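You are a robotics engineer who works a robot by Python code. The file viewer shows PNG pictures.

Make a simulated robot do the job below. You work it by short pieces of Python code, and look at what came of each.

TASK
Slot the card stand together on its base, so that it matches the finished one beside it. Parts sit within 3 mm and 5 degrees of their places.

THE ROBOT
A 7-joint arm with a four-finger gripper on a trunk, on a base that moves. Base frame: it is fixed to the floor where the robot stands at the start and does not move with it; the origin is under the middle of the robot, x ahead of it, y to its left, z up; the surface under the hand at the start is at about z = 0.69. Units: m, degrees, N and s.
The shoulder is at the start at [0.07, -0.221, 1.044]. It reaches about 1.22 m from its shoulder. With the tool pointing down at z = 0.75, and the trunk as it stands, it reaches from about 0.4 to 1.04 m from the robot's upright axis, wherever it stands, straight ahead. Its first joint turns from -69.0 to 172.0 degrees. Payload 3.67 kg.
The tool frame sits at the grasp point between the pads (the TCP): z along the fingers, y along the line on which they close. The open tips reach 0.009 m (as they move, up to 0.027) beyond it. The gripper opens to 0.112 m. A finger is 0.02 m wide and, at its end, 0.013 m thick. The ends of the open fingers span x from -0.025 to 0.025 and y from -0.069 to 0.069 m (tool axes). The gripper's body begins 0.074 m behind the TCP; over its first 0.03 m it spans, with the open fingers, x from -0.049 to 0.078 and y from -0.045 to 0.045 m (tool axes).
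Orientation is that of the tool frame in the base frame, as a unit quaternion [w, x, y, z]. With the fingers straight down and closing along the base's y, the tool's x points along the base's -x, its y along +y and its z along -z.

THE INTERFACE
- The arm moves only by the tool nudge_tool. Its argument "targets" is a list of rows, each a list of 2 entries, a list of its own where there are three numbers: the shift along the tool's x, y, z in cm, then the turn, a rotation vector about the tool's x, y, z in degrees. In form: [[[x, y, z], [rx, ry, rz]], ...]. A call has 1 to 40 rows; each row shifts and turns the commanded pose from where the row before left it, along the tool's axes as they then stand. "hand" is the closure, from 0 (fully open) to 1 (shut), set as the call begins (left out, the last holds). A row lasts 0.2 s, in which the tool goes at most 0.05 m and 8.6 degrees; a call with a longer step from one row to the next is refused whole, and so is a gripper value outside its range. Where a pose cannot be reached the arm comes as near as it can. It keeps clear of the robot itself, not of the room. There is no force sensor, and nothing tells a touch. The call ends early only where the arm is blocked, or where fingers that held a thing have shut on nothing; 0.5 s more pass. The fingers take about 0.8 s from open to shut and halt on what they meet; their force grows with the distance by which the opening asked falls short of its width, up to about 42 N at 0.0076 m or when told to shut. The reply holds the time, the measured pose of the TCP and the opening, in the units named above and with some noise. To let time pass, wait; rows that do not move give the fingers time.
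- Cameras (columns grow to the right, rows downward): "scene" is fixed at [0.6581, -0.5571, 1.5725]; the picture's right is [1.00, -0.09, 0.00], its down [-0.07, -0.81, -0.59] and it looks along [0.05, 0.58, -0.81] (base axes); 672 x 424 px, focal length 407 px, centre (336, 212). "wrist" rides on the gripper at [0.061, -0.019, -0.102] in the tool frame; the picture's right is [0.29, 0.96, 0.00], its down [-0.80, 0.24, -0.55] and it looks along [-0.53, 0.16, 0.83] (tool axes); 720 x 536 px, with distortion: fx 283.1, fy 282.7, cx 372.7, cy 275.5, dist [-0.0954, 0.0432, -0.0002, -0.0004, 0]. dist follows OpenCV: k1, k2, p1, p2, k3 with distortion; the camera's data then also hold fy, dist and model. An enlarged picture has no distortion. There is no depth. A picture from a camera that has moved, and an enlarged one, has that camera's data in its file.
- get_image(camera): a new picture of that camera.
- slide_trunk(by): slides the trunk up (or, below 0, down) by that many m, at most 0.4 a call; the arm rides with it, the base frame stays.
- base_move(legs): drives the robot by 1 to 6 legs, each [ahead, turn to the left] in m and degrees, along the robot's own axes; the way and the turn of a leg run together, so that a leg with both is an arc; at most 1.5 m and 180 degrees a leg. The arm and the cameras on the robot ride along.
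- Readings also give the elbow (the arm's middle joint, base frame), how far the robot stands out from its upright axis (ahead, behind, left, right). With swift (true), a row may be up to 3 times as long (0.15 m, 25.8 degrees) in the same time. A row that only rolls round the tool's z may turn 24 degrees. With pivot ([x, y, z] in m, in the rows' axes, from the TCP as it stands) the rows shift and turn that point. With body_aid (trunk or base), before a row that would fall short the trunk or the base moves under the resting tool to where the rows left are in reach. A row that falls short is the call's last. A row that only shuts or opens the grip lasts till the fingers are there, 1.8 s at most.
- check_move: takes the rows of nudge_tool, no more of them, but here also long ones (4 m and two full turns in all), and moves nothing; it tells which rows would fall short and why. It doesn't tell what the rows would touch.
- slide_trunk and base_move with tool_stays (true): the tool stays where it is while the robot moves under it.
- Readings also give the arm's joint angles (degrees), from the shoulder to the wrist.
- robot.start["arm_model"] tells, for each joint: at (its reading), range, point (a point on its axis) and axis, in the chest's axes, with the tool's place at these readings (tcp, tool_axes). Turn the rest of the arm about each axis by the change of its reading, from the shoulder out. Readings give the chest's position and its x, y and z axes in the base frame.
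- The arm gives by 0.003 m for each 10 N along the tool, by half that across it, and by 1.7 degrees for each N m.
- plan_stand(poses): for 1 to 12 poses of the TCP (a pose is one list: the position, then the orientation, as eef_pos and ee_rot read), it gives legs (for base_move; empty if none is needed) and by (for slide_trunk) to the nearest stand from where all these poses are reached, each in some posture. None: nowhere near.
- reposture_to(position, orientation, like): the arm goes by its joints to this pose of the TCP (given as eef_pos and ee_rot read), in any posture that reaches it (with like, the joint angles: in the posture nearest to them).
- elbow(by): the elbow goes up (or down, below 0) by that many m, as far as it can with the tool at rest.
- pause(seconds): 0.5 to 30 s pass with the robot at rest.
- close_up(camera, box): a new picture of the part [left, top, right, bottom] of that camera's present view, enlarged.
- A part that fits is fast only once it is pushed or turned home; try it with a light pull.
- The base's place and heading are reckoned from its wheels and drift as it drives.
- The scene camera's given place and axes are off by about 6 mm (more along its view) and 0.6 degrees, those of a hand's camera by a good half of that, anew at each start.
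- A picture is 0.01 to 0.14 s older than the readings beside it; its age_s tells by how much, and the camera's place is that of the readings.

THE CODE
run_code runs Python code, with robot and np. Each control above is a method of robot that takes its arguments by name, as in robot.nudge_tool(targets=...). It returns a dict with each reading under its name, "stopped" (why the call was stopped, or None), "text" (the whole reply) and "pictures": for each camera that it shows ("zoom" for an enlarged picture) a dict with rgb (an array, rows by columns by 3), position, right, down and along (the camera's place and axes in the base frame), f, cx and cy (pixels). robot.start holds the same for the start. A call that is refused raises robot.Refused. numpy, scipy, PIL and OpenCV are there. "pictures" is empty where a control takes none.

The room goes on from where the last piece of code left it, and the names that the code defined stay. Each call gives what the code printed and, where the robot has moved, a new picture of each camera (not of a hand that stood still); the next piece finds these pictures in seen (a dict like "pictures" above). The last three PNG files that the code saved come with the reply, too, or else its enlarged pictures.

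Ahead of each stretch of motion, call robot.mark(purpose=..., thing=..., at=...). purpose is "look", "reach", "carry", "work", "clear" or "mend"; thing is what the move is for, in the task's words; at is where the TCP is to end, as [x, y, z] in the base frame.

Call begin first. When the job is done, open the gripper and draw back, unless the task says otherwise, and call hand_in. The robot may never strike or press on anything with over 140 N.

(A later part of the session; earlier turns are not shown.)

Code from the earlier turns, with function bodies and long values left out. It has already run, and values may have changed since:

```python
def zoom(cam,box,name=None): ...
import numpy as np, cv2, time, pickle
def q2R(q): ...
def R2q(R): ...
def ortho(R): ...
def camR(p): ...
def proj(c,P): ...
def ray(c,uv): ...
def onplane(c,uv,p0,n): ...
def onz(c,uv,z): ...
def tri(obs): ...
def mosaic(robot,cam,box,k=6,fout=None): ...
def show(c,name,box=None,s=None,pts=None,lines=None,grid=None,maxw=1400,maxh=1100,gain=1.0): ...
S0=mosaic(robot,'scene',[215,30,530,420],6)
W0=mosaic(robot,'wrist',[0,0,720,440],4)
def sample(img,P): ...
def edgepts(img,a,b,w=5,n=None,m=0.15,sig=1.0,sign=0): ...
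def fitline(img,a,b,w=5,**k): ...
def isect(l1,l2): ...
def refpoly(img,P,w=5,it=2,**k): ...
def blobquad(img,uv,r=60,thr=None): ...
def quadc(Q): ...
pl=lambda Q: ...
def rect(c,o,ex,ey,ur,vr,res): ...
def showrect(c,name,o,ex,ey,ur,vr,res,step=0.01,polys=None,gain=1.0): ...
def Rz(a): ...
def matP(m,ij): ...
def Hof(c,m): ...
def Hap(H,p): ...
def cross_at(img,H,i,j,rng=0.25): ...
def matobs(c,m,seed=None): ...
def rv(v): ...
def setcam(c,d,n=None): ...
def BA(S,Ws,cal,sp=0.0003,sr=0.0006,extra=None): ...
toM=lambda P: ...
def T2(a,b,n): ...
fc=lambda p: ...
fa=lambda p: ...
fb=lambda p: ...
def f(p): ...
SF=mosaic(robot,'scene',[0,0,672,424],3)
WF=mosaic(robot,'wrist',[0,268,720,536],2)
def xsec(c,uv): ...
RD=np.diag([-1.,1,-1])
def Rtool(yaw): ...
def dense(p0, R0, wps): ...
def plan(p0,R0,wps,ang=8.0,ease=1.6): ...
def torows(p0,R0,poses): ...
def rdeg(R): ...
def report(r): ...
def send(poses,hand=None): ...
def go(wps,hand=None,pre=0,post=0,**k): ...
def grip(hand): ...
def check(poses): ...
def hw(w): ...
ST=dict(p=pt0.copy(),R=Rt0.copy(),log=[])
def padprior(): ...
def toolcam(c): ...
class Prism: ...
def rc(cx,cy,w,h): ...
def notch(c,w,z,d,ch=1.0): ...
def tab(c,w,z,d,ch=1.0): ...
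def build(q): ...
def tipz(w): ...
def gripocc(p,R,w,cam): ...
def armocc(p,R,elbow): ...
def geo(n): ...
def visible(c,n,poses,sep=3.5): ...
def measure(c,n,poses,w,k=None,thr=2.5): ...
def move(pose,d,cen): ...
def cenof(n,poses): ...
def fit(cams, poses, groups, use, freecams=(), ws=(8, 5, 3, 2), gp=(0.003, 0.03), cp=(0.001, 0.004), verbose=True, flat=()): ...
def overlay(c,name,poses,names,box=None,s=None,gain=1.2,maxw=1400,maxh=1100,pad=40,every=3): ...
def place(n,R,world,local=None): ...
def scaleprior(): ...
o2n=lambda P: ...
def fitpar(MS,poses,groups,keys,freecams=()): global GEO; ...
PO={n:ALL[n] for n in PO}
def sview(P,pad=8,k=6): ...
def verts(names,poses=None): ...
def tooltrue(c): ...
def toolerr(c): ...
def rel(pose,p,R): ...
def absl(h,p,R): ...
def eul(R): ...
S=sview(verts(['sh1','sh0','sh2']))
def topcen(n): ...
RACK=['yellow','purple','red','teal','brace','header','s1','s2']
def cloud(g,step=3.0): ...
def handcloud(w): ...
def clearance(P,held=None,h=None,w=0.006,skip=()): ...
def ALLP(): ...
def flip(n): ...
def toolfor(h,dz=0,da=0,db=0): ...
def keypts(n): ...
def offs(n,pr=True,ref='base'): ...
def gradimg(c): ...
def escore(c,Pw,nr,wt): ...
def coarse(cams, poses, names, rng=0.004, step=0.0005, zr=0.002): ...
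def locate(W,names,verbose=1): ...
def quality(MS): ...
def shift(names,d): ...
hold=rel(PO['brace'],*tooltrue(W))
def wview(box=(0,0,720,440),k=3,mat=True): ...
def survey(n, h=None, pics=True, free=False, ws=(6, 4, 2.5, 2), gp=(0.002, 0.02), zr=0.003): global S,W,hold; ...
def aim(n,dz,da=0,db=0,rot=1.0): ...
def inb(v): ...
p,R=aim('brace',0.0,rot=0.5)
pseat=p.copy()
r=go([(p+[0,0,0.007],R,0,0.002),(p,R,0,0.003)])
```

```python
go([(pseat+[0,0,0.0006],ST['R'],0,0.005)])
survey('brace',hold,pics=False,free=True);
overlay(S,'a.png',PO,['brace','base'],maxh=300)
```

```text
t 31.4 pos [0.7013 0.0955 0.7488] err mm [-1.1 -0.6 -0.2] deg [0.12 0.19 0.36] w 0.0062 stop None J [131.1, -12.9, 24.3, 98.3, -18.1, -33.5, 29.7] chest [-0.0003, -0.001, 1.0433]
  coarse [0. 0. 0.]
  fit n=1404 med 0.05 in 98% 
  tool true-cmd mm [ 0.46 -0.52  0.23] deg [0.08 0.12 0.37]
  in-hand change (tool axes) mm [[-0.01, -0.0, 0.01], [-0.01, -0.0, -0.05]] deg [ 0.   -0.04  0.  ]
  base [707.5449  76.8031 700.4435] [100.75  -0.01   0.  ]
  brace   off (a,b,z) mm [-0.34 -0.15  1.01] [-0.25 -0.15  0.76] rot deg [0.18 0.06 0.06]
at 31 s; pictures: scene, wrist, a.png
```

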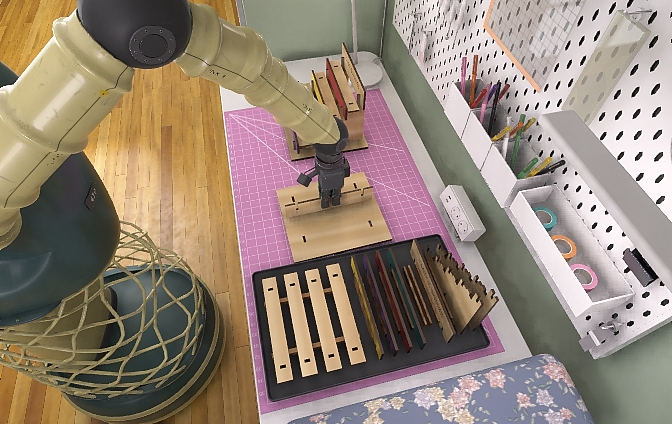

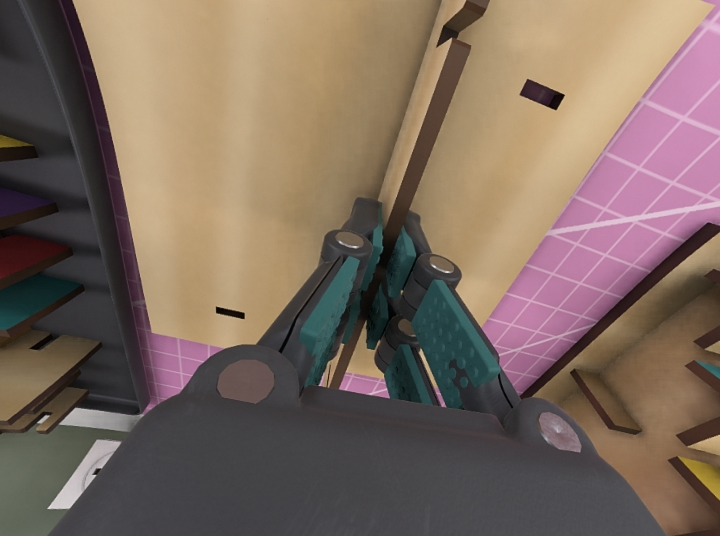

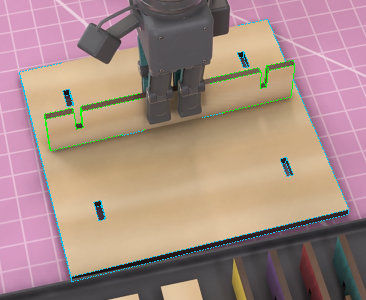

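```python
robot.mark(purpose='work',thing='cross brace',at=pseat.tolist())
go([(pseat+inb([0.3,0,-1.0]),ST['R'],0,0.003)])
robot.mark(purpose='clear',thing='cross brace',at=(ST['p']+[0,0,0.045]).tolist())
grip(hw(0.018))
PO['brace']=PO['base']; BUILT=['base','brace']
Gs=PO['s1'][0]@np.array([0.011,-0.09,0.0985])+PO['s1'][1]; Rs=Rtool(98.45); print(Gs)
wps=[(ST['p']+[0,0,0.075],ST['R'],0.035,0.03),(np.r_[0.86,-0.075,0.885],Rtool(85),0.05,0.045),(Gs+[-0.002,0.012,0.075],Rs,0.02,0.04),(Gs+[0,0,0.044],Rs,0,0.02)]
P=plan(ST['p'],ST['R'],wps); clearance(P,w=0.018); check(P); clearance([(Gs,Rs)],w=0.018,skip=['s1'])
```

```text
t 31.9 pos [0.7022 0.0963 0.7467] err mm [-0.1 -0.1 -0.7] deg [ 0.14 -0.04  0.24] w 0.0062 stop None J [131.0, -12.9, 24.2, 98.3, -18.1, -33.2, 29.8] chest [-0.0005, -0.001, 1.0435]
t 32.5 pos [0.7009 0.0967 0.7471] err mm [-1.4  0.3 -0.3] deg [ 0.14 -0.04  0.24] w 0.0179 stop None J [131.0, -13.0, 24.2, 98.4, -18.1, -33.0, 29.8] chest [-0.0004, -0.001, 1.0434]
[ 0.9495 -0.1816  0.8024]
clear hand/part: 6brac 6brac 32brac 51brac 59brac - - - - - - - - 52s1 35s1 12s1 7s1 6s1
every row is in reach
clear hand/part: 3s2
at 33 s; pictures: scene, wrist
```

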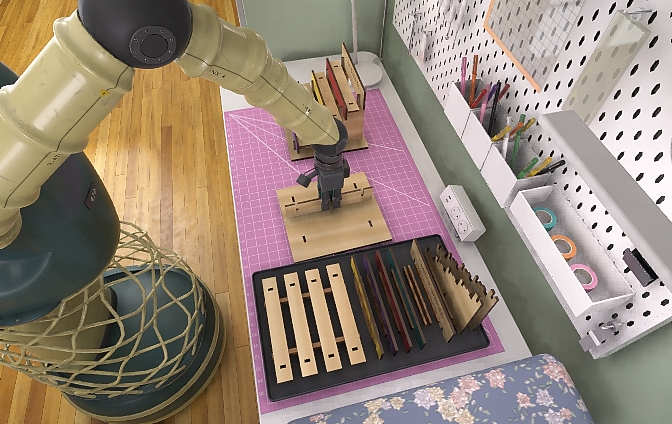

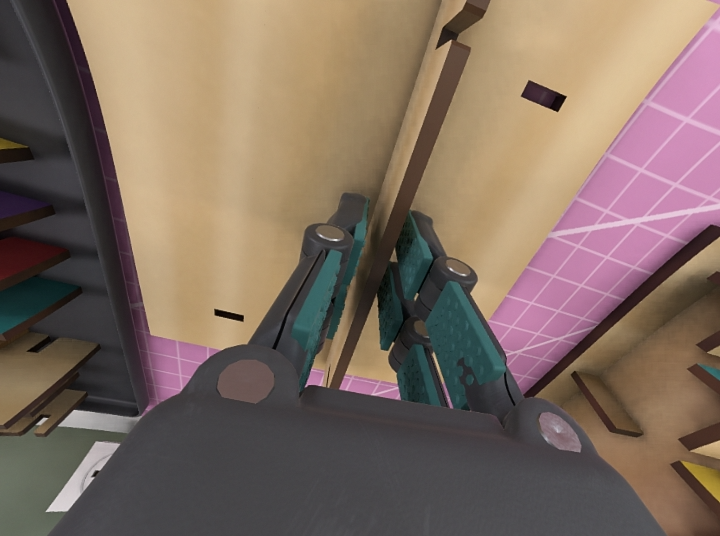

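```python
Gs=PO['s1'][0]@np.array([0.006,-0.09,0.100])+PO['s1'][1]; print(Gs)
wps=[(ST['p']+[0,0,0.075],ST['R'],0.035,0.03),(np.r_[0.86,-0.075,0.885],Rtool(80),0.05,0.045),(Gs+[-0.002,0.012,0.075],Rs,0.02,0.04),(Gs+[0,0,0.040],Rs,0,0.02)]
robot.mark(purpose='reach',thing='first side',at=Gs.tolist())
go(wps)
RACK.remove('brace')
W=wview(); locate(W,RACK); clearance([(Gs+tooltrue(W)[0]-ST['p'],tooltrue(W)[1])],w=0.018,skip=['s1'])
S=mosaic(robot,'scene',[400,160,624,301],3); show(S,'a.png')
```

```text
[ 0.9488 -0.1766  0.8039]
t 36.5 pos [ 0.9471 -0.1778  0.8429] err mm [-1.7 -1.2 -1. ] deg [ 0.17 -0.15 -0.1 ] w 0.0179 stop None J [116.1, 17.1, 37.1, 65.9, -45.0, -65.4, -71.9] chest [-0.0003, -0.0012, 1.0428]
  tool true-cmd mm [ 1.12 -1.77 -0.72] deg [ 0.22 -0.14 -0.05]
  fit n=2173 med 0.13 in 93% w/s2(n560,84%,0.17)
clear hand/part: 5s2
at 36 s; pictures: scene, wrist, a.png
```

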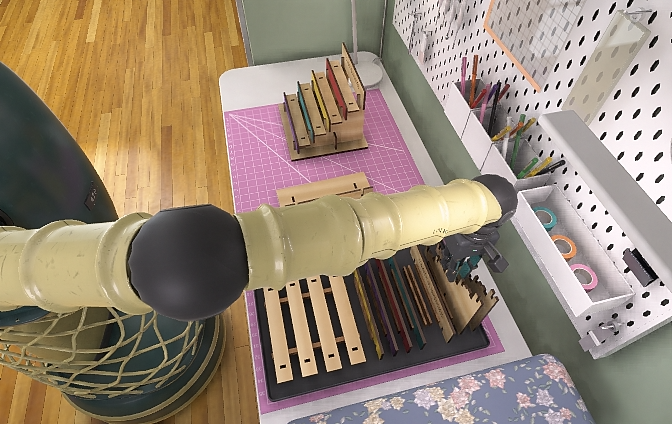

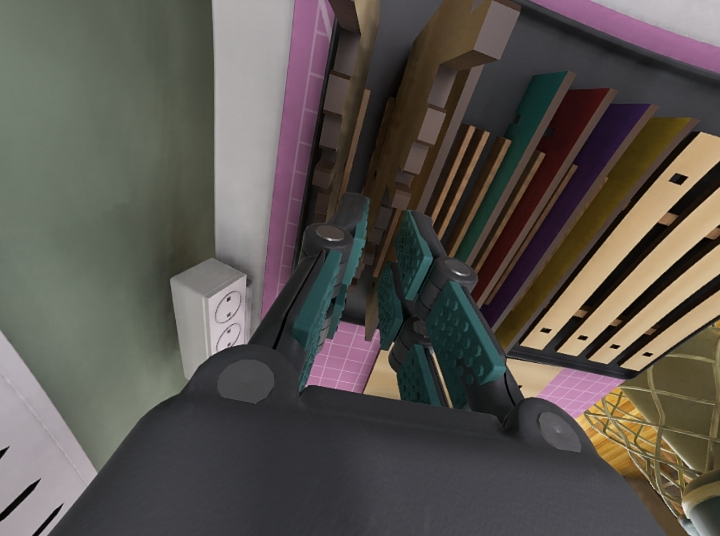

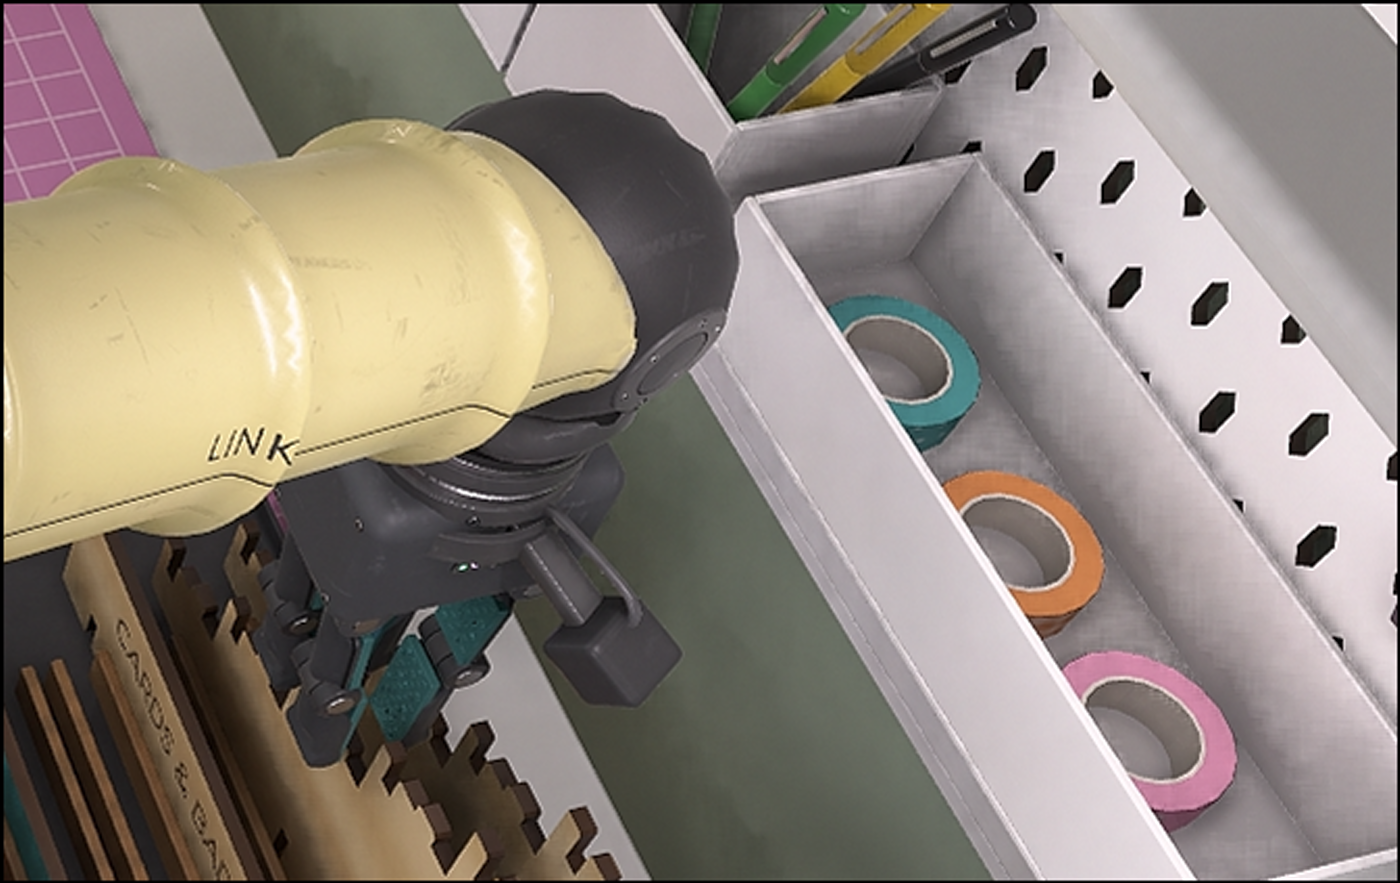

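```python
go([(Gs+[-0.0007,0,0],Rs,0,0.015)])
grip(1)
def inhand(n,refs,pic=True):
    global W,hold
    W=wview(); locate(W,[m for m in refs if m!=n])
    MS=fit([W],PO,[[n]],[n],ws=(10,6,3,2),gp=(0.0007,0.007)); quality(MS)
    hold=rel(PO[n],*tooltrue(W))
    overlay(W,'a.png',PO,[n]+[m for m in refs if m!=n],maxh=500)
inhand('s1',RACK)
pt,Rt=toolfor(hold,0.054); print(pt,eul(Rt@RD))
wps=[(ST['p']+[0,0,0.09],ST['R'],0.02,0.025),(np.r_[0.855,-0.125,0.90],Rtool(66),0.04,0.045),(np.r_[0.80,-0.02,0.90],Rtool(-10),0.04,0.045),(pt+[0,0,0.035],Rt,0.02,0.045),(pt,Rt,0,0.015)]
P=plan(ST['p'],ST['R'],wps,ang=8.5); clearance(P,'s1',hold); check(P);
```

```text
t 37.7 pos [ 0.9476 -0.177   0.803 ] err mm [-0.5 -0.4 -0.9] deg [ 0.17 -0.15 -0.1 ] w 0.0179 stop None J [113.9, 16.8, 36.1, 66.2, -45.3, -62.6, -71.6] chest [-0.0002, -0.0012, 1.0428]
t 38.5 pos [ 0.9477 -0.1775  0.8028] err mm [-0.4 -0.9 -1.1] deg [ 0.11 -0.4  -0.01] w 0.0059 stop None J [113.9, 16.8, 36.1, 66.2, -45.4, -62.6, -71.7] chest [-0.0003, -0.0013, 1.0428]
  tool true-cmd mm [ 0.93 -2.33 -0.12] deg [ 0.27 -0.2  -0.02]
  fit n=1148 med 0.11 in 94% 
  s1      moved [-0.15 -0.1  -0.06] [-0.03  0.   -0.3 ] sd [0.02 0.01 0.01] [0.01 0.01 0.01]
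  fit n=534 med 0.21 in 94% 
[0.7944 0.1017 0.8544] [-79.0983  -0.2823  -0.2699]
clear hand/part: 9s2/23head 13s2/23head 15s2/23head 23s2/26s2 51s2/30head -/31head -/32head -/33head -/34head -/35head -/36head -/37head -/38head -/39head -/40head -/42head -/44head -/44head -/42head -/42head -/39brac -/35brac -/34brac -/37brac -/37brac -/21brac -/9brac -/5brac
every row is in reach
at 39 s; pictures: scene, wrist, a.png
```

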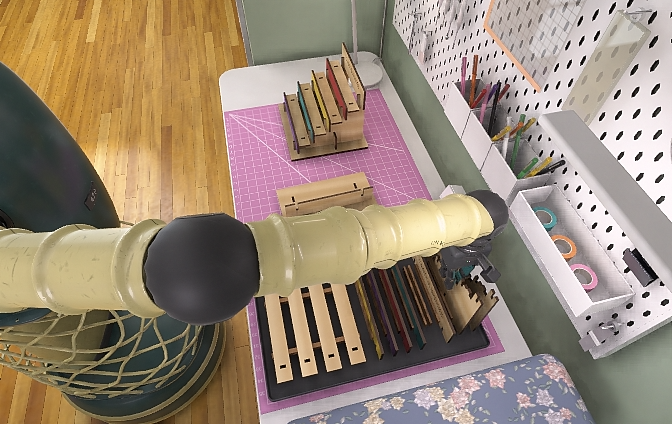

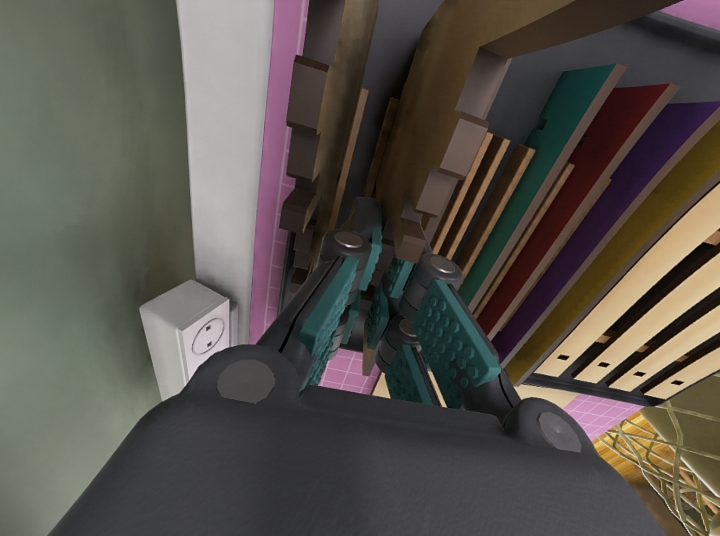

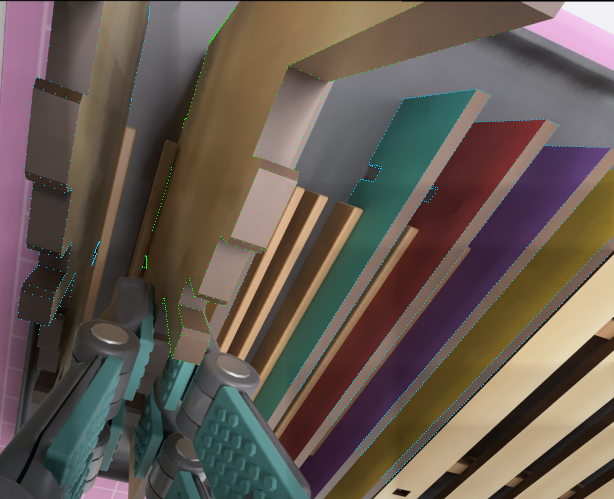

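```python
lib13=r'''
def survey(n,h=None,pics=1,free=True,ws=(6,4,2.5,2),gp=(0.002,0.02),zr=0.003):
    global W,S,hold
    W=wview()
    if h is not None: PO[n]=absl(h,*tooltrue(W))
    S=sview(verts(BUILT+[n]))
    shift(BUILT,coarse([S],PO,BUILT,0.003,0.0005,0))
    fit([S],PO,[BUILT],BUILT,ws=(4,2),verbose=0,flat=[0])
    W['C']=W['C']-coarse([W],PO,BUILT,0.002,0.0005,0.0015)
    fit([W],PO,[],BUILT,[W],ws=(6,3),verbose=0); W['occ']=gripocc(*tooltrue(W),W['w'],'wrist')
    if h is not None: PO[n]=absl(h,*tooltrue(W))
    if free:
        d=coarse([S,W],PO,[n],0.002,0.0005,zr); shift([n],d)
        if np.abs(d).max()>0.0006: print('  coarse',d*1000)
    MS=fit([W,S],PO,[[m] for m in BUILT+[n]],BUILT+[n],[W],ws=ws,gp=gp,verbose=0,flat=[0]); quality(MS); toolerr(W)
    h2=rel(PO[n],*tooltrue(W))
    if h is not None:
        K=keypts(n); print('  in-hand change (tool axes) mm',np.round(((K@h2[0].T+h2[1])-(K@h[0].T+h[1]))*1000,2).tolist(),'deg',np.round(rdeg(h2[0]@h[0].T),2))
    hold=h2; print('  base',PO['base'][1]*1000,np.round(eul(PO['base'][0]),2))
    for m in BUILT[1:]: offs(m)
    if pics>1: overlay(W,'a.png',PO,[n]+BUILT,maxh=700,maxw=1200)
    overlay(S,'b.png',PO,[n]+BUILT,maxh=[300,600,900][pics],maxw=1200)
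    print(' HELD'); return offs(n)
def ptoff(n,K,ref='base'):
    K=np.atleast_2d(K)/1000; return np.round(((K@PO[n][0].T+PO[n][1])-(K@PO[ref][0].T+PO[ref][1]))@PO['base'][0]*1000,2)
'''
open('lib13.py','w').write(lib13); exec(lib13)
robot.mark(purpose='carry',thing='first side',at=(pt-[0,0,0.054]).tolist())
send(P)
survey('s1',hold,pics=2); print(ptoff('brace',[20,-90,50]))
```

```text
t 44.7 pos [0.7938 0.1021 0.8532] err mm [-0.6  0.4 -1.2] deg [-0.11  0.15 -0.03] w 0.0059 stop None J [133.3, -13.9, 21.1, 83.5, -8.5, -49.3, 109.2] chest [-0.0004, -0.0008, 1.0434]
  fit n=2853 med 0.07 in 96% 
  tool true-cmd mm [1.09 1.   0.14] deg [-0.09  0.12 -0.07]
  in-hand change (tool axes) mm [[-0.14, -0.4, -0.08], [-0.14, -0.31, 0.03]] deg [ 0.25 -0.05  0.04]
  base [707.604   76.8013 700.441 ] [100.75  -0.01   0.  ]
  brace   off (a,b,z) mm [-0.34 -0.19  0.04] [-0.29 -0.19  0.04] rot deg [-0.   -0.03  0.04]
 HELD
  s1      off (a,b,z) mm [ 0.54 -0.46 54.31] [ 0.53 -0.71 54.04] rot deg [ 0.39  0.12 -0.11]
[[-0.29 -0.19  0.04]]
at 45 s; pictures: scene, wrist, a.png, b.png
```

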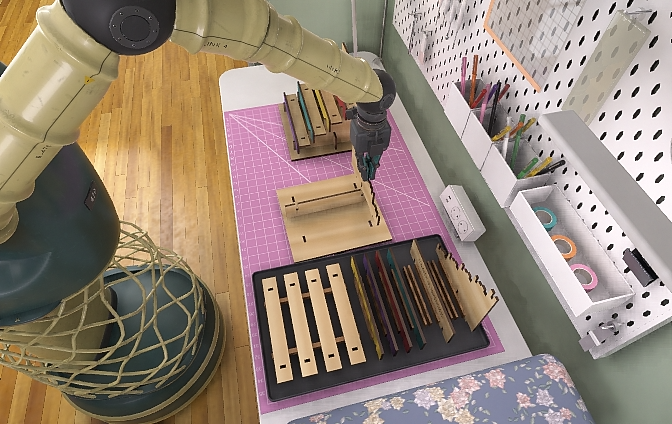

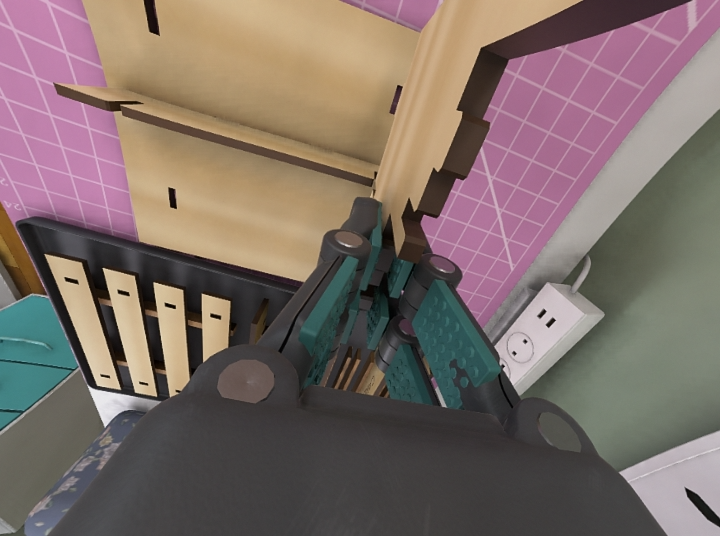

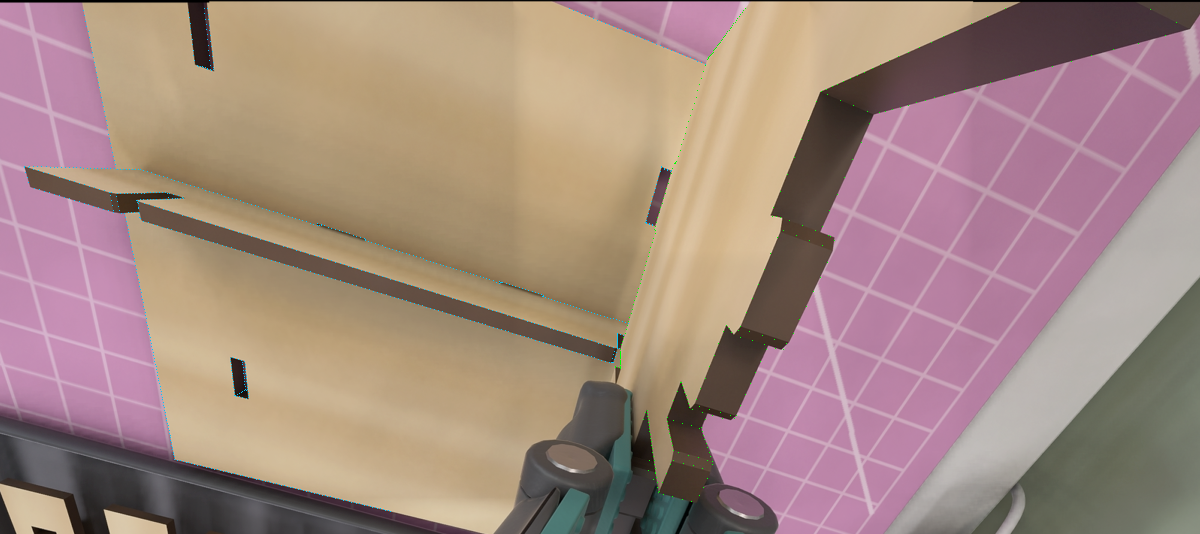

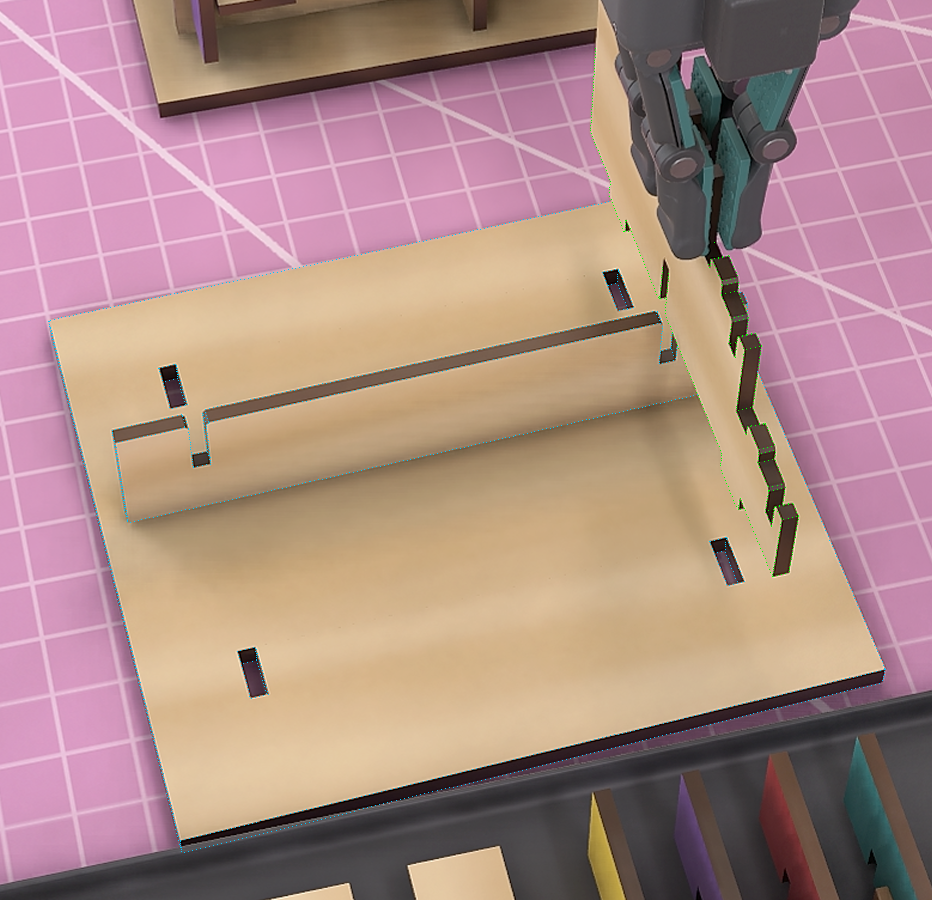

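```python
p,R=aim('s1',0.0105,da=-0.0002,db=-0.0001)
go([(p+[0,0,0.041],R,0,0.002),(p,R,0,0.006)])
survey('s1',hold,pics=1);
```

```text
t 47.2 pos [0.7932 0.0997 0.8102] err mm [-0.1 -0.8 -0.5] deg [-0.09  0.05 -0.29] w 0.0059 stop None J [130.6, -14.3, 20.5, 84.4, -9.9, -45.4, 110.2] chest [-0.0003, -0.001, 1.0428]
  fit n=2540 med 0.07 in 94% 
  tool true-cmd mm [ 0.57 -0.06  0.39] deg [-0.26 -0.02 -0.19]
  in-hand change (tool axes) mm [[0.07, 0.04, 0.04], [0.07, 0.09, -0.02]] deg [-0.04  0.02  0.02]
  base [707.5253  76.737  700.4435] [100.75  -0.01   0.  ]
  brace   off (a,b,z) mm [0.44 0.01 0.18] [0.02 0.01 0.18] rot deg [-0.   -2.48 -0.3 ]
 HELD
  s1      off (a,b,z) mm [-1.38  0.41 10.91] [-1.39  0.09 10.53] rot deg [-0.15  0.16 -0.14]
at 47 s; pictures: scene, wrist, b.png
```

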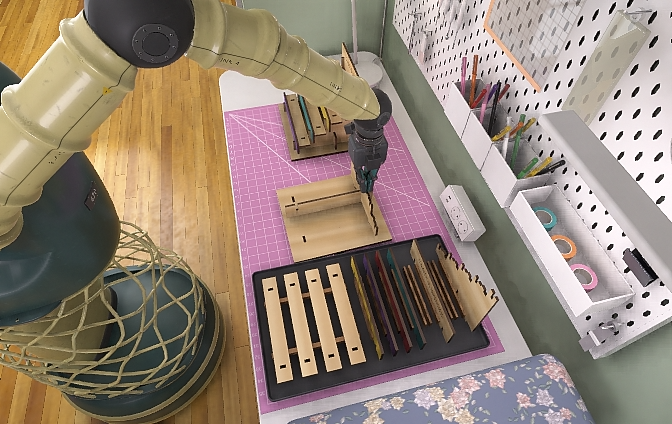

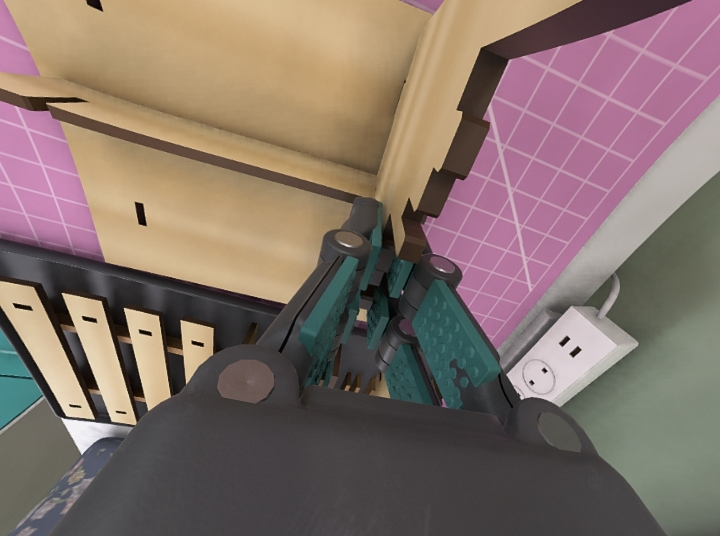

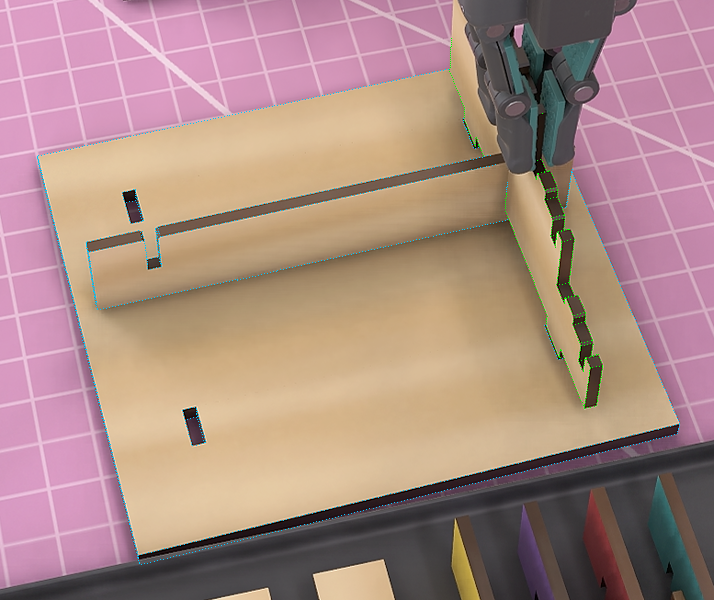

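```python
p,R=aim('s1',0.0055)
robot.mark(purpose='work',thing='first side',at=(p-[0,0,0.0055]).tolist())
send([(p+[0,0,0.0045],R),(p+[0,0,0.0037],R),(p+[0,0,0.0025],R),(p+[0,0,0.0012],R),(p,R)])
survey('s1',hold,pics=0);
```

```text
t 48.4 pos [0.7929 0.1006 0.804 ] err mm [-0.8 -1.1 -1.5] deg [0.08 0.06 0.05] w 0.0059 stop None J [130.0, -14.2, 20.6, 84.2, -9.9, -45.1, 109.7] chest [0.0001, 0.0004, 1.0446]
  fit n=2464 med 0.06 in 94% 
  tool true-cmd mm [ 0.68  0.26 -0.49] deg [-0.09 -0.06  0.14]
  in-hand change (tool axes) mm [[-0.06, -0.2, -0.05], [-0.06, -0.15, 0.02]] deg [ 0.12 -0.03  0.02]
  base [707.5852  76.8108 700.4504] [100.76  -0.01   0.  ]
  brace   off (a,b,z) mm [ 0.25 -0.15  0.03] [ 0.42 -0.15  0.03] rot deg [ 0.   -0.02  0.12]
 HELD
  s1      off (a,b,z) mm [ 0.45 -0.4   4.47] [0.45 0.29 4.78] rot deg [ 0.05 -0.13  0.29]
at 48 s; pictures: scene, wrist, b.png
```

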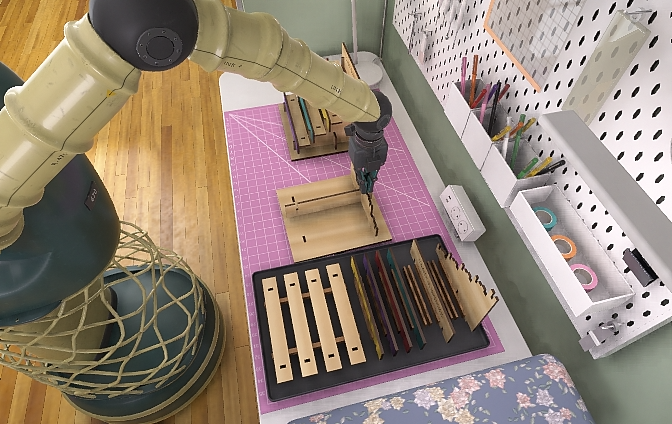

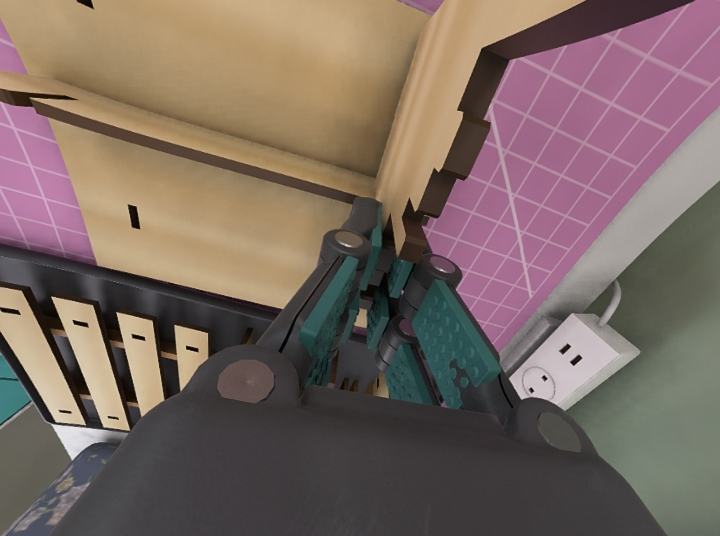

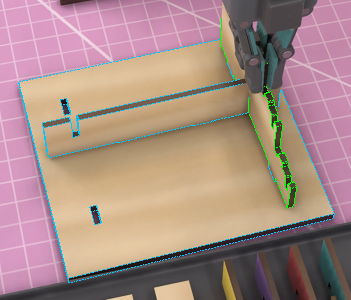

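```python
pseat,R=aim('s1',0.0,da=0.0002,rot=0.5)
go([(pseat-[0,0,0.0045],R,0,0.003)])
survey('s1',hold,pics=0);
Gs=PO['s2'][0]@np.array([0.008,0.09,0.100])+PO['s2'][1]; Rs=Rtool(-81.25); print(Gs)
wps=[(pseat+[0,0,0.118],ST['R'],0.03,0.035),(np.r_[0.93,-0.11,0.915],Rs,0.04,0.045),(Gs+[-0.003,0.012,0.075],Rs,0.015,0.03),(Gs+[0,0,0.040],Rs,0,0.02)]
P=plan(pseat,ST['R'],wps); clearance(P,w=0.018); check(P);
```

```text
t 49.5 pos [0.7933 0.1013 0.7998] err mm [-0.3 -0.2  3.5] deg [ 0.32 -0.05  0.2 ] w 0.0059 stop None J [129.5, -14.4, 20.4, 84.0, -9.9, -44.7, 109.6] chest [-0.0012, -0.0005, 1.0434]
  fit n=2367 med 0.07 in 95% 
  tool true-cmd mm [1.42 0.32 3.97] deg [ 0.06 -0.1   0.3 ]
  in-hand change (tool axes) mm [[-0.18, -0.48, -0.18], [-0.18, -0.45, 0.15]] deg [ 0.32 -0.14  0.01]
  base [707.7209  77.1003 700.4502] [100.91  -0.01   0.  ]
  brace   off (a,b,z) mm [ 0.09 -0.19  0.06] [-0.02 -0.19  0.05] rot deg [ 0.01 -0.03 -0.08]
 HELD
  s1      off (a,b,z) mm [-0.31 -0.39 -0.09] [-0.31 -0.07  0.05] rot deg [ 0.28 -0.06  0.14]
[ 0.9797 -0.174   0.8039]
clear hand/part: 4s1 6s1 13s1 46s1 - - - - - - 55s2 30s2 14s2 9s2 7s2
every row is in reach
at 50 s; pictures: scene, wrist, b.png
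```

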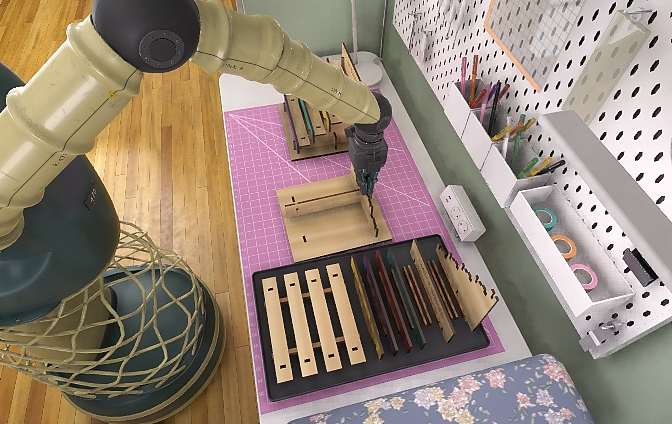

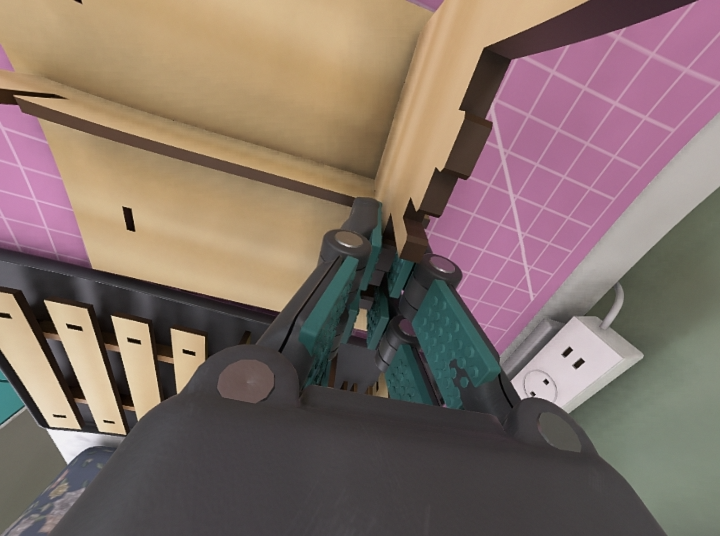

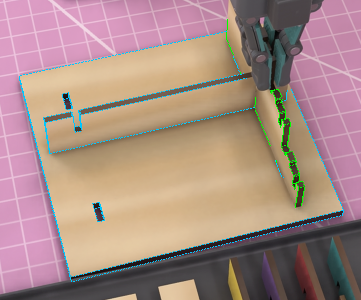

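```python
SF['C'],SF['R']=S0['C'].copy(),S0['R'].copy(); WF['C'],WF['R']=W0['C'].copy(),W0['R'].copy(); RT=Rz(8.6)
lw=fitline(WF['img'],np.array([5,476])/0.9333,np.array([125,481])/0.9333,4); ls_=fitline(SF['img'],[1529,612],[1729,952],4)
print(lw,ls_)
for a in lw:
    for b in ls_: print('bin front bottom',isect(xsec(SF,b),xsec(WF,a)))
print('side2 u',cenof('s2',PO)@RT)
show(WF,'a.png',[0,300,300,568],lines=[lw],grid=50,s=3)
show(SF,'b.png',[1750,600,2016,950],grid=50,s=2.5)
Sx=mosaic(robot,'scene',[315,70,427,141],6); Sx['C'],Sx['R']=S0['C'],S0['R']
pw=tooltrue(W)[0]+[0,0,0.2215]; d=pw-Sx['C']; d/=np.linalg.norm(d); e1=np.cross(d,[0,0,1]); e1/=np.linalg.norm(e1); e2=np.cross(d,e1); tt=np.linspace(0,6.3,40)
show(Sx,'c.png',lines=pl(proj(Sx,pw+0.04*(np.outer(np.cos(tt),e1)+np.outer(np.sin(tt),e2)))),s=1.5,gain=1.4)
```

```text
(array([  5.4346, 508.1633]), array([133.9937, 513.928 ])) (array([1523.894 ,  615.0036]), array([1728.8082,  952.1128]))
bin front bottom [0.9923 0.9837]
bin front bottom [0.9917 0.9839]
bin front bottom [0.9923 0.9837]
bin front bottom [0.9917 0.9839]
side2 u [ 0.9427 -0.3136  0.7847]
at 50 s; pictures: a.png, b.png, c.png
```

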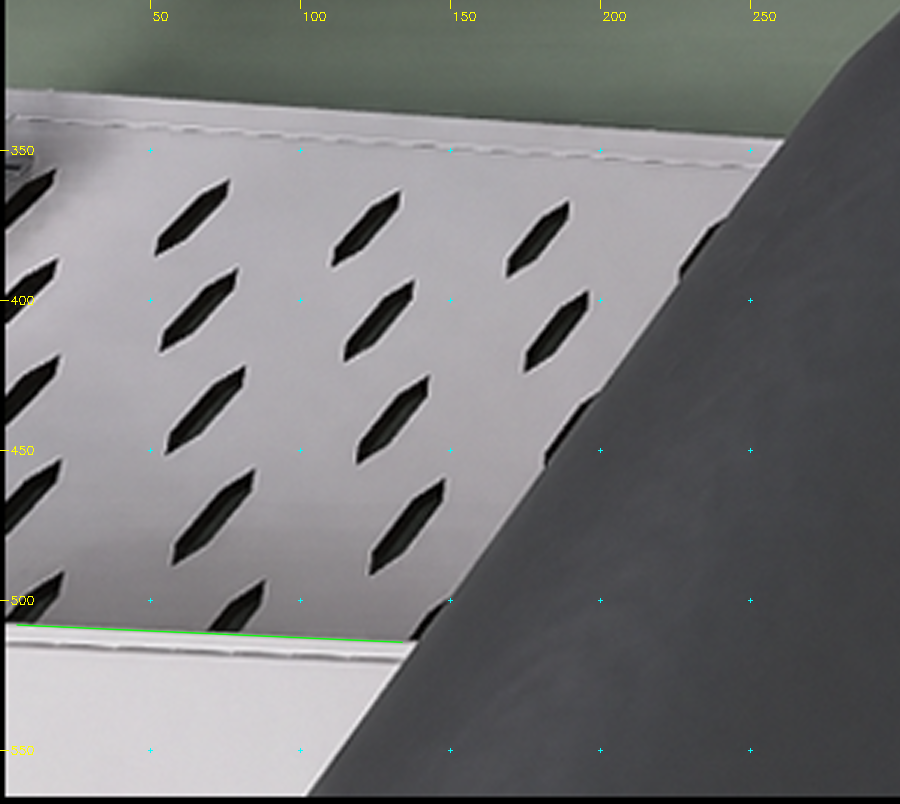

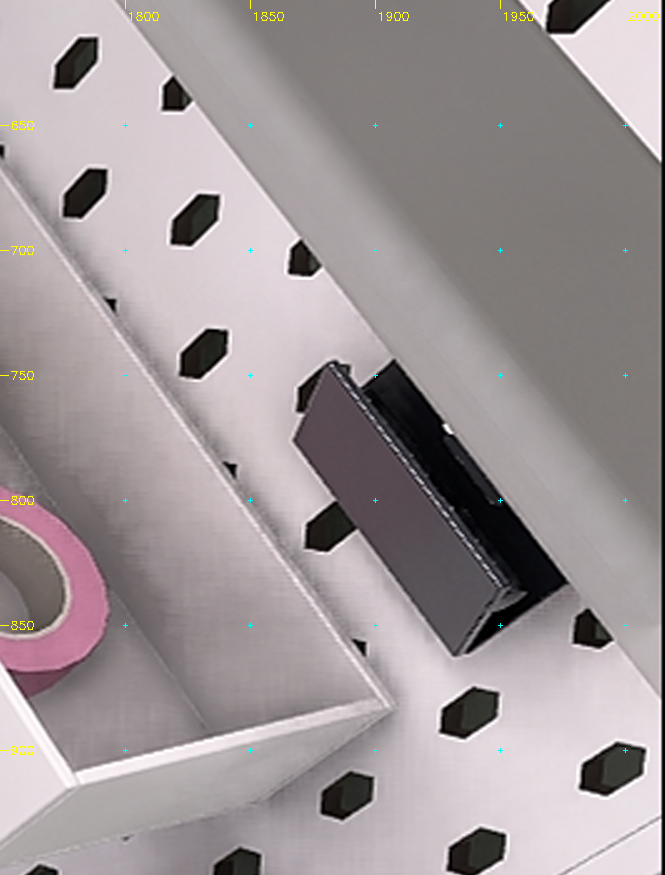

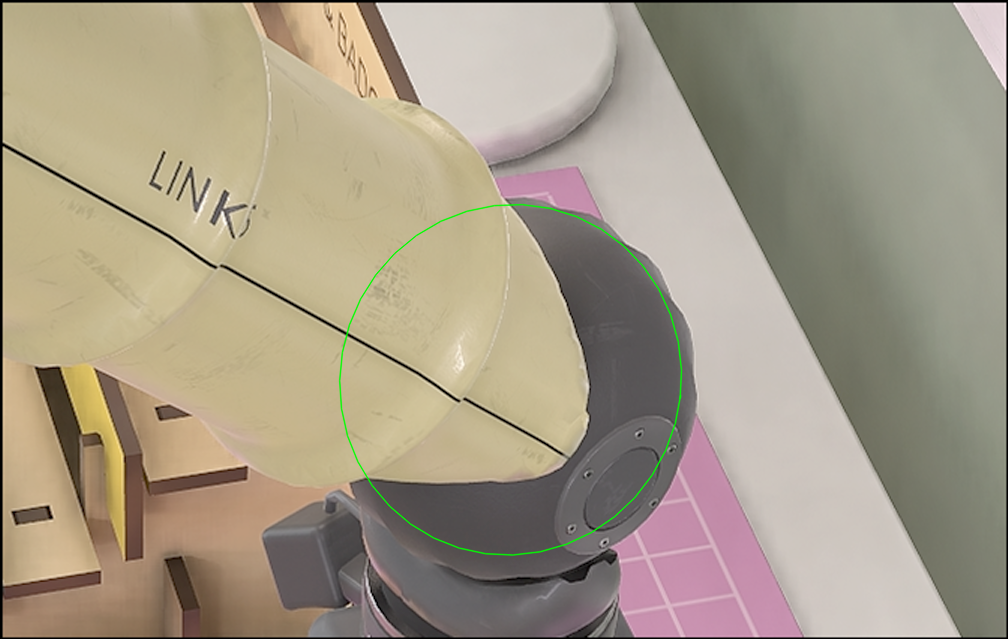

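```python
robot.mark(purpose='clear',thing='first side',at=(pseat+[0,0,0.1]).tolist())
send([(pseat,ST['R'])],hw(0.022))
BUILT.append('s1'); RACK.remove('s1')
if ST['last']['grip_width']<0.018: grip(hw(0.022))
pv=PO['s2'][0]@np.array([0.008,0.09,0.0])+PO['s2'][1]; Q=rv(-RT[:,1]*np.radians(2.0)); up=Q@[0,0,1]
Gs=pv+up*0.100; Rs=Q@Rtool(-81.25); print(Gs,up)
wps=[(pseat+[0,0,0.105],ST['R'],0.03,0.035),(np.r_[0.925,-0.11,0.90],Rs,0.04,0.045),(Gs+[-0.003,0.012,0]+up*0.072,Rs,0.015,0.03),(Gs+up*0.040,Rs,0,0.02)]
P=plan(pseat,ST['R'],wps); clearance(P,w=0.022)
robot.mark(purpose='reach',thing='second side',at=Gs.tolist())
send(P)
W=wview(); locate(W,RACK); clearance([(Gs+tooltrue(W)[0]-ST['p'],tooltrue(W)[1])],w=0.022)
overlay(W,'a.png',PO,RACK,maxh=400)
```

```text
t 50.3 pos [0.7937 0.1012 0.7998] err mm [ 0.1 -0.3 -1. ] deg [ 0.32 -0.05  0.2 ] w 0.0221 stop None J [129.6, -14.3, 20.4, 84.0, -9.8, -44.7, 109.6] chest [0.0006, -0.0, 1.0445]
[ 0.9762 -0.1746  0.8039] [-0.0345 -0.0052  0.9994]
clear hand/part: 6s1 8s1 15s1 47s1 - - - - - 58s2 34s2 14s2 8s2 6s2
t 53.5 pos [ 0.9753 -0.1767  0.8424] err mm [ 0.5 -1.9 -1.5] deg [ 0.11 -0.19  0.17] w 0.0221 stop None J [119.8, 3.8, 12.7, 61.0, -14.9, -58.4, 91.6] chest [0.0003, -0.0001, 1.0442]
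  tool true-cmd mm [ 1.45 -1.01  0.02] deg [-0.03 -0.08  0.29]
  fit n=1875 med 0.10 in 94% 
clear hand/part: 6s2
at 54 s; pictures: scene, wrist, a.png
```

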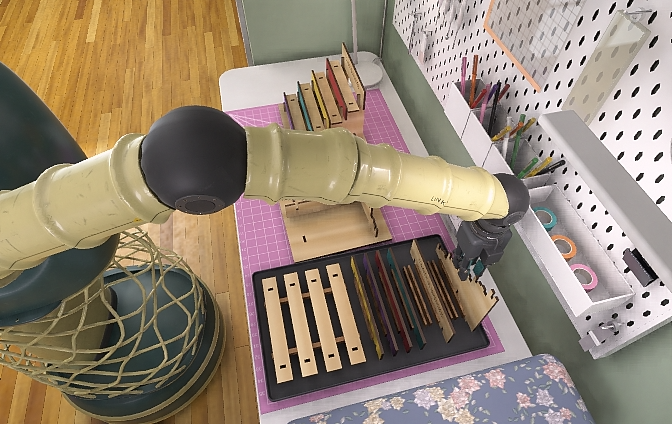

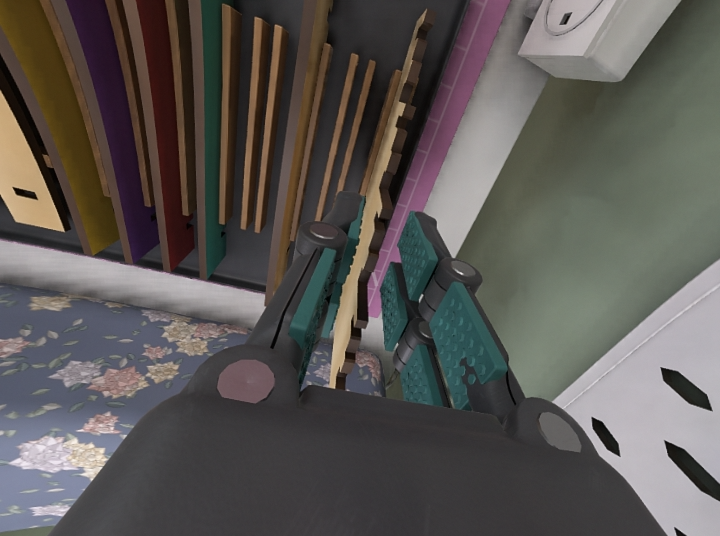

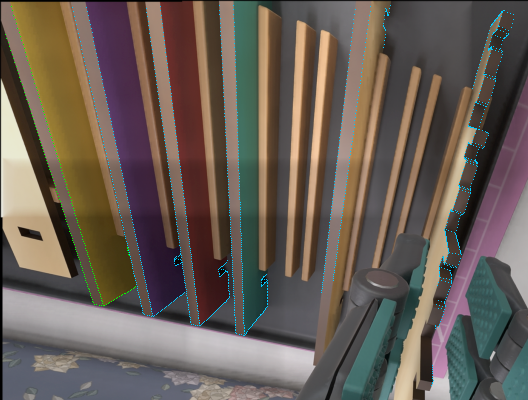

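```python
go([(Gs+[-0.001,0,0],Q@Rtool(-81.5),0,0.015)])
grip(1)
PO['s2']=move(PO['s2'],np.r_[0,0,0,-RT[:,1]*np.radians(2.0)],pv)
def inhand(n,refs,pic=True):
    global W,hold
    W=wview(); locate(W,[m for m in refs if m!=n])
    d=coarse([W],PO,[n],0.0015,0.00025,0.0005); shift([n],d); print('  coarse',d*1000)
    MS=fit([W],PO,[[n]],[n],ws=(10,6,3,2),gp=(0.0007,0.007)); quality(MS)
    hold=rel(PO[n],*tooltrue(W))
    overlay(W,'a.png',PO,[n]+[m for m in refs if m!=n],maxh=500)
inhand('s2',RACK)
pt,Rt=toolfor(hold,0.054); print(pt,eul(Rt@RD))
wps=[(ST['p']+up*0.085,ST['R'],0.02,0.025),(np.r_[0.85,-0.17,0.895],Rtool(-42),0.04,0.045),(np.r_[0.69,-0.11,0.895],Rtool(35),0.05,0.045),(pt+[0,0,0.035],Rt,0.02,0.045),(pt,Rt,0,0.015)]
P=plan(ST['p'],ST['R'],wps,ang=8.5); clearance(P,'s2',hold); check(P);
```

```text
t 55.1 pos [ 0.9756 -0.1755  0.8032] err mm [ 0.4 -0.9 -0.7] deg [ 0.18 -0.1  -0.06] w 0.0221 stop None J [117.4, 3.4, 12.0, 61.2, -14.5, -55.5, 92.0] chest [0.0004, -0.0001, 1.0442]
t 55.9 pos [ 0.9759 -0.1756  0.8029] err mm [ 0.7 -1.  -1. ] deg [ 0.18 -0.1  -0.06] w 0.0062 stop None J [117.4, 3.4, 12.0, 61.2, -14.5, -55.5, 92.0] chest [0.0005, -0.0002, 1.0442]
  tool true-cmd mm [ 0.58 -0.69 -0.99] deg [-0.07 -0.12  0.09]
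  fit n=874 med 0.11 in 95% w/purple(n161,77%,0.13)
  coarse [0. 0. 0.]
  s2      moved [-0.38 -0.12  0.19] [-0.03 -0.28 -0.22] sd [0.04 0.03 0.2 ] [0.06 0.04 0.03]
  fit n=528 med 0.08 in 86% 
[0.6178 0.0685 0.8533] [101.1285   0.0114  -0.1326]
clear hand/part: 47head/53head -/53head -/53head -/50head -/27head -/30head -/28head -/29head -/33head -/39head -/41head -/45head -/48teal -/48red -/48red -/48purp -/48yell -/51yell -/- -/- -/55brac -/42brac -/33brac -/32brac -/39brac -/22brac -/9brac -/5brac
every row is in reach
at 56 s; pictures: scene, wrist, a.png
```

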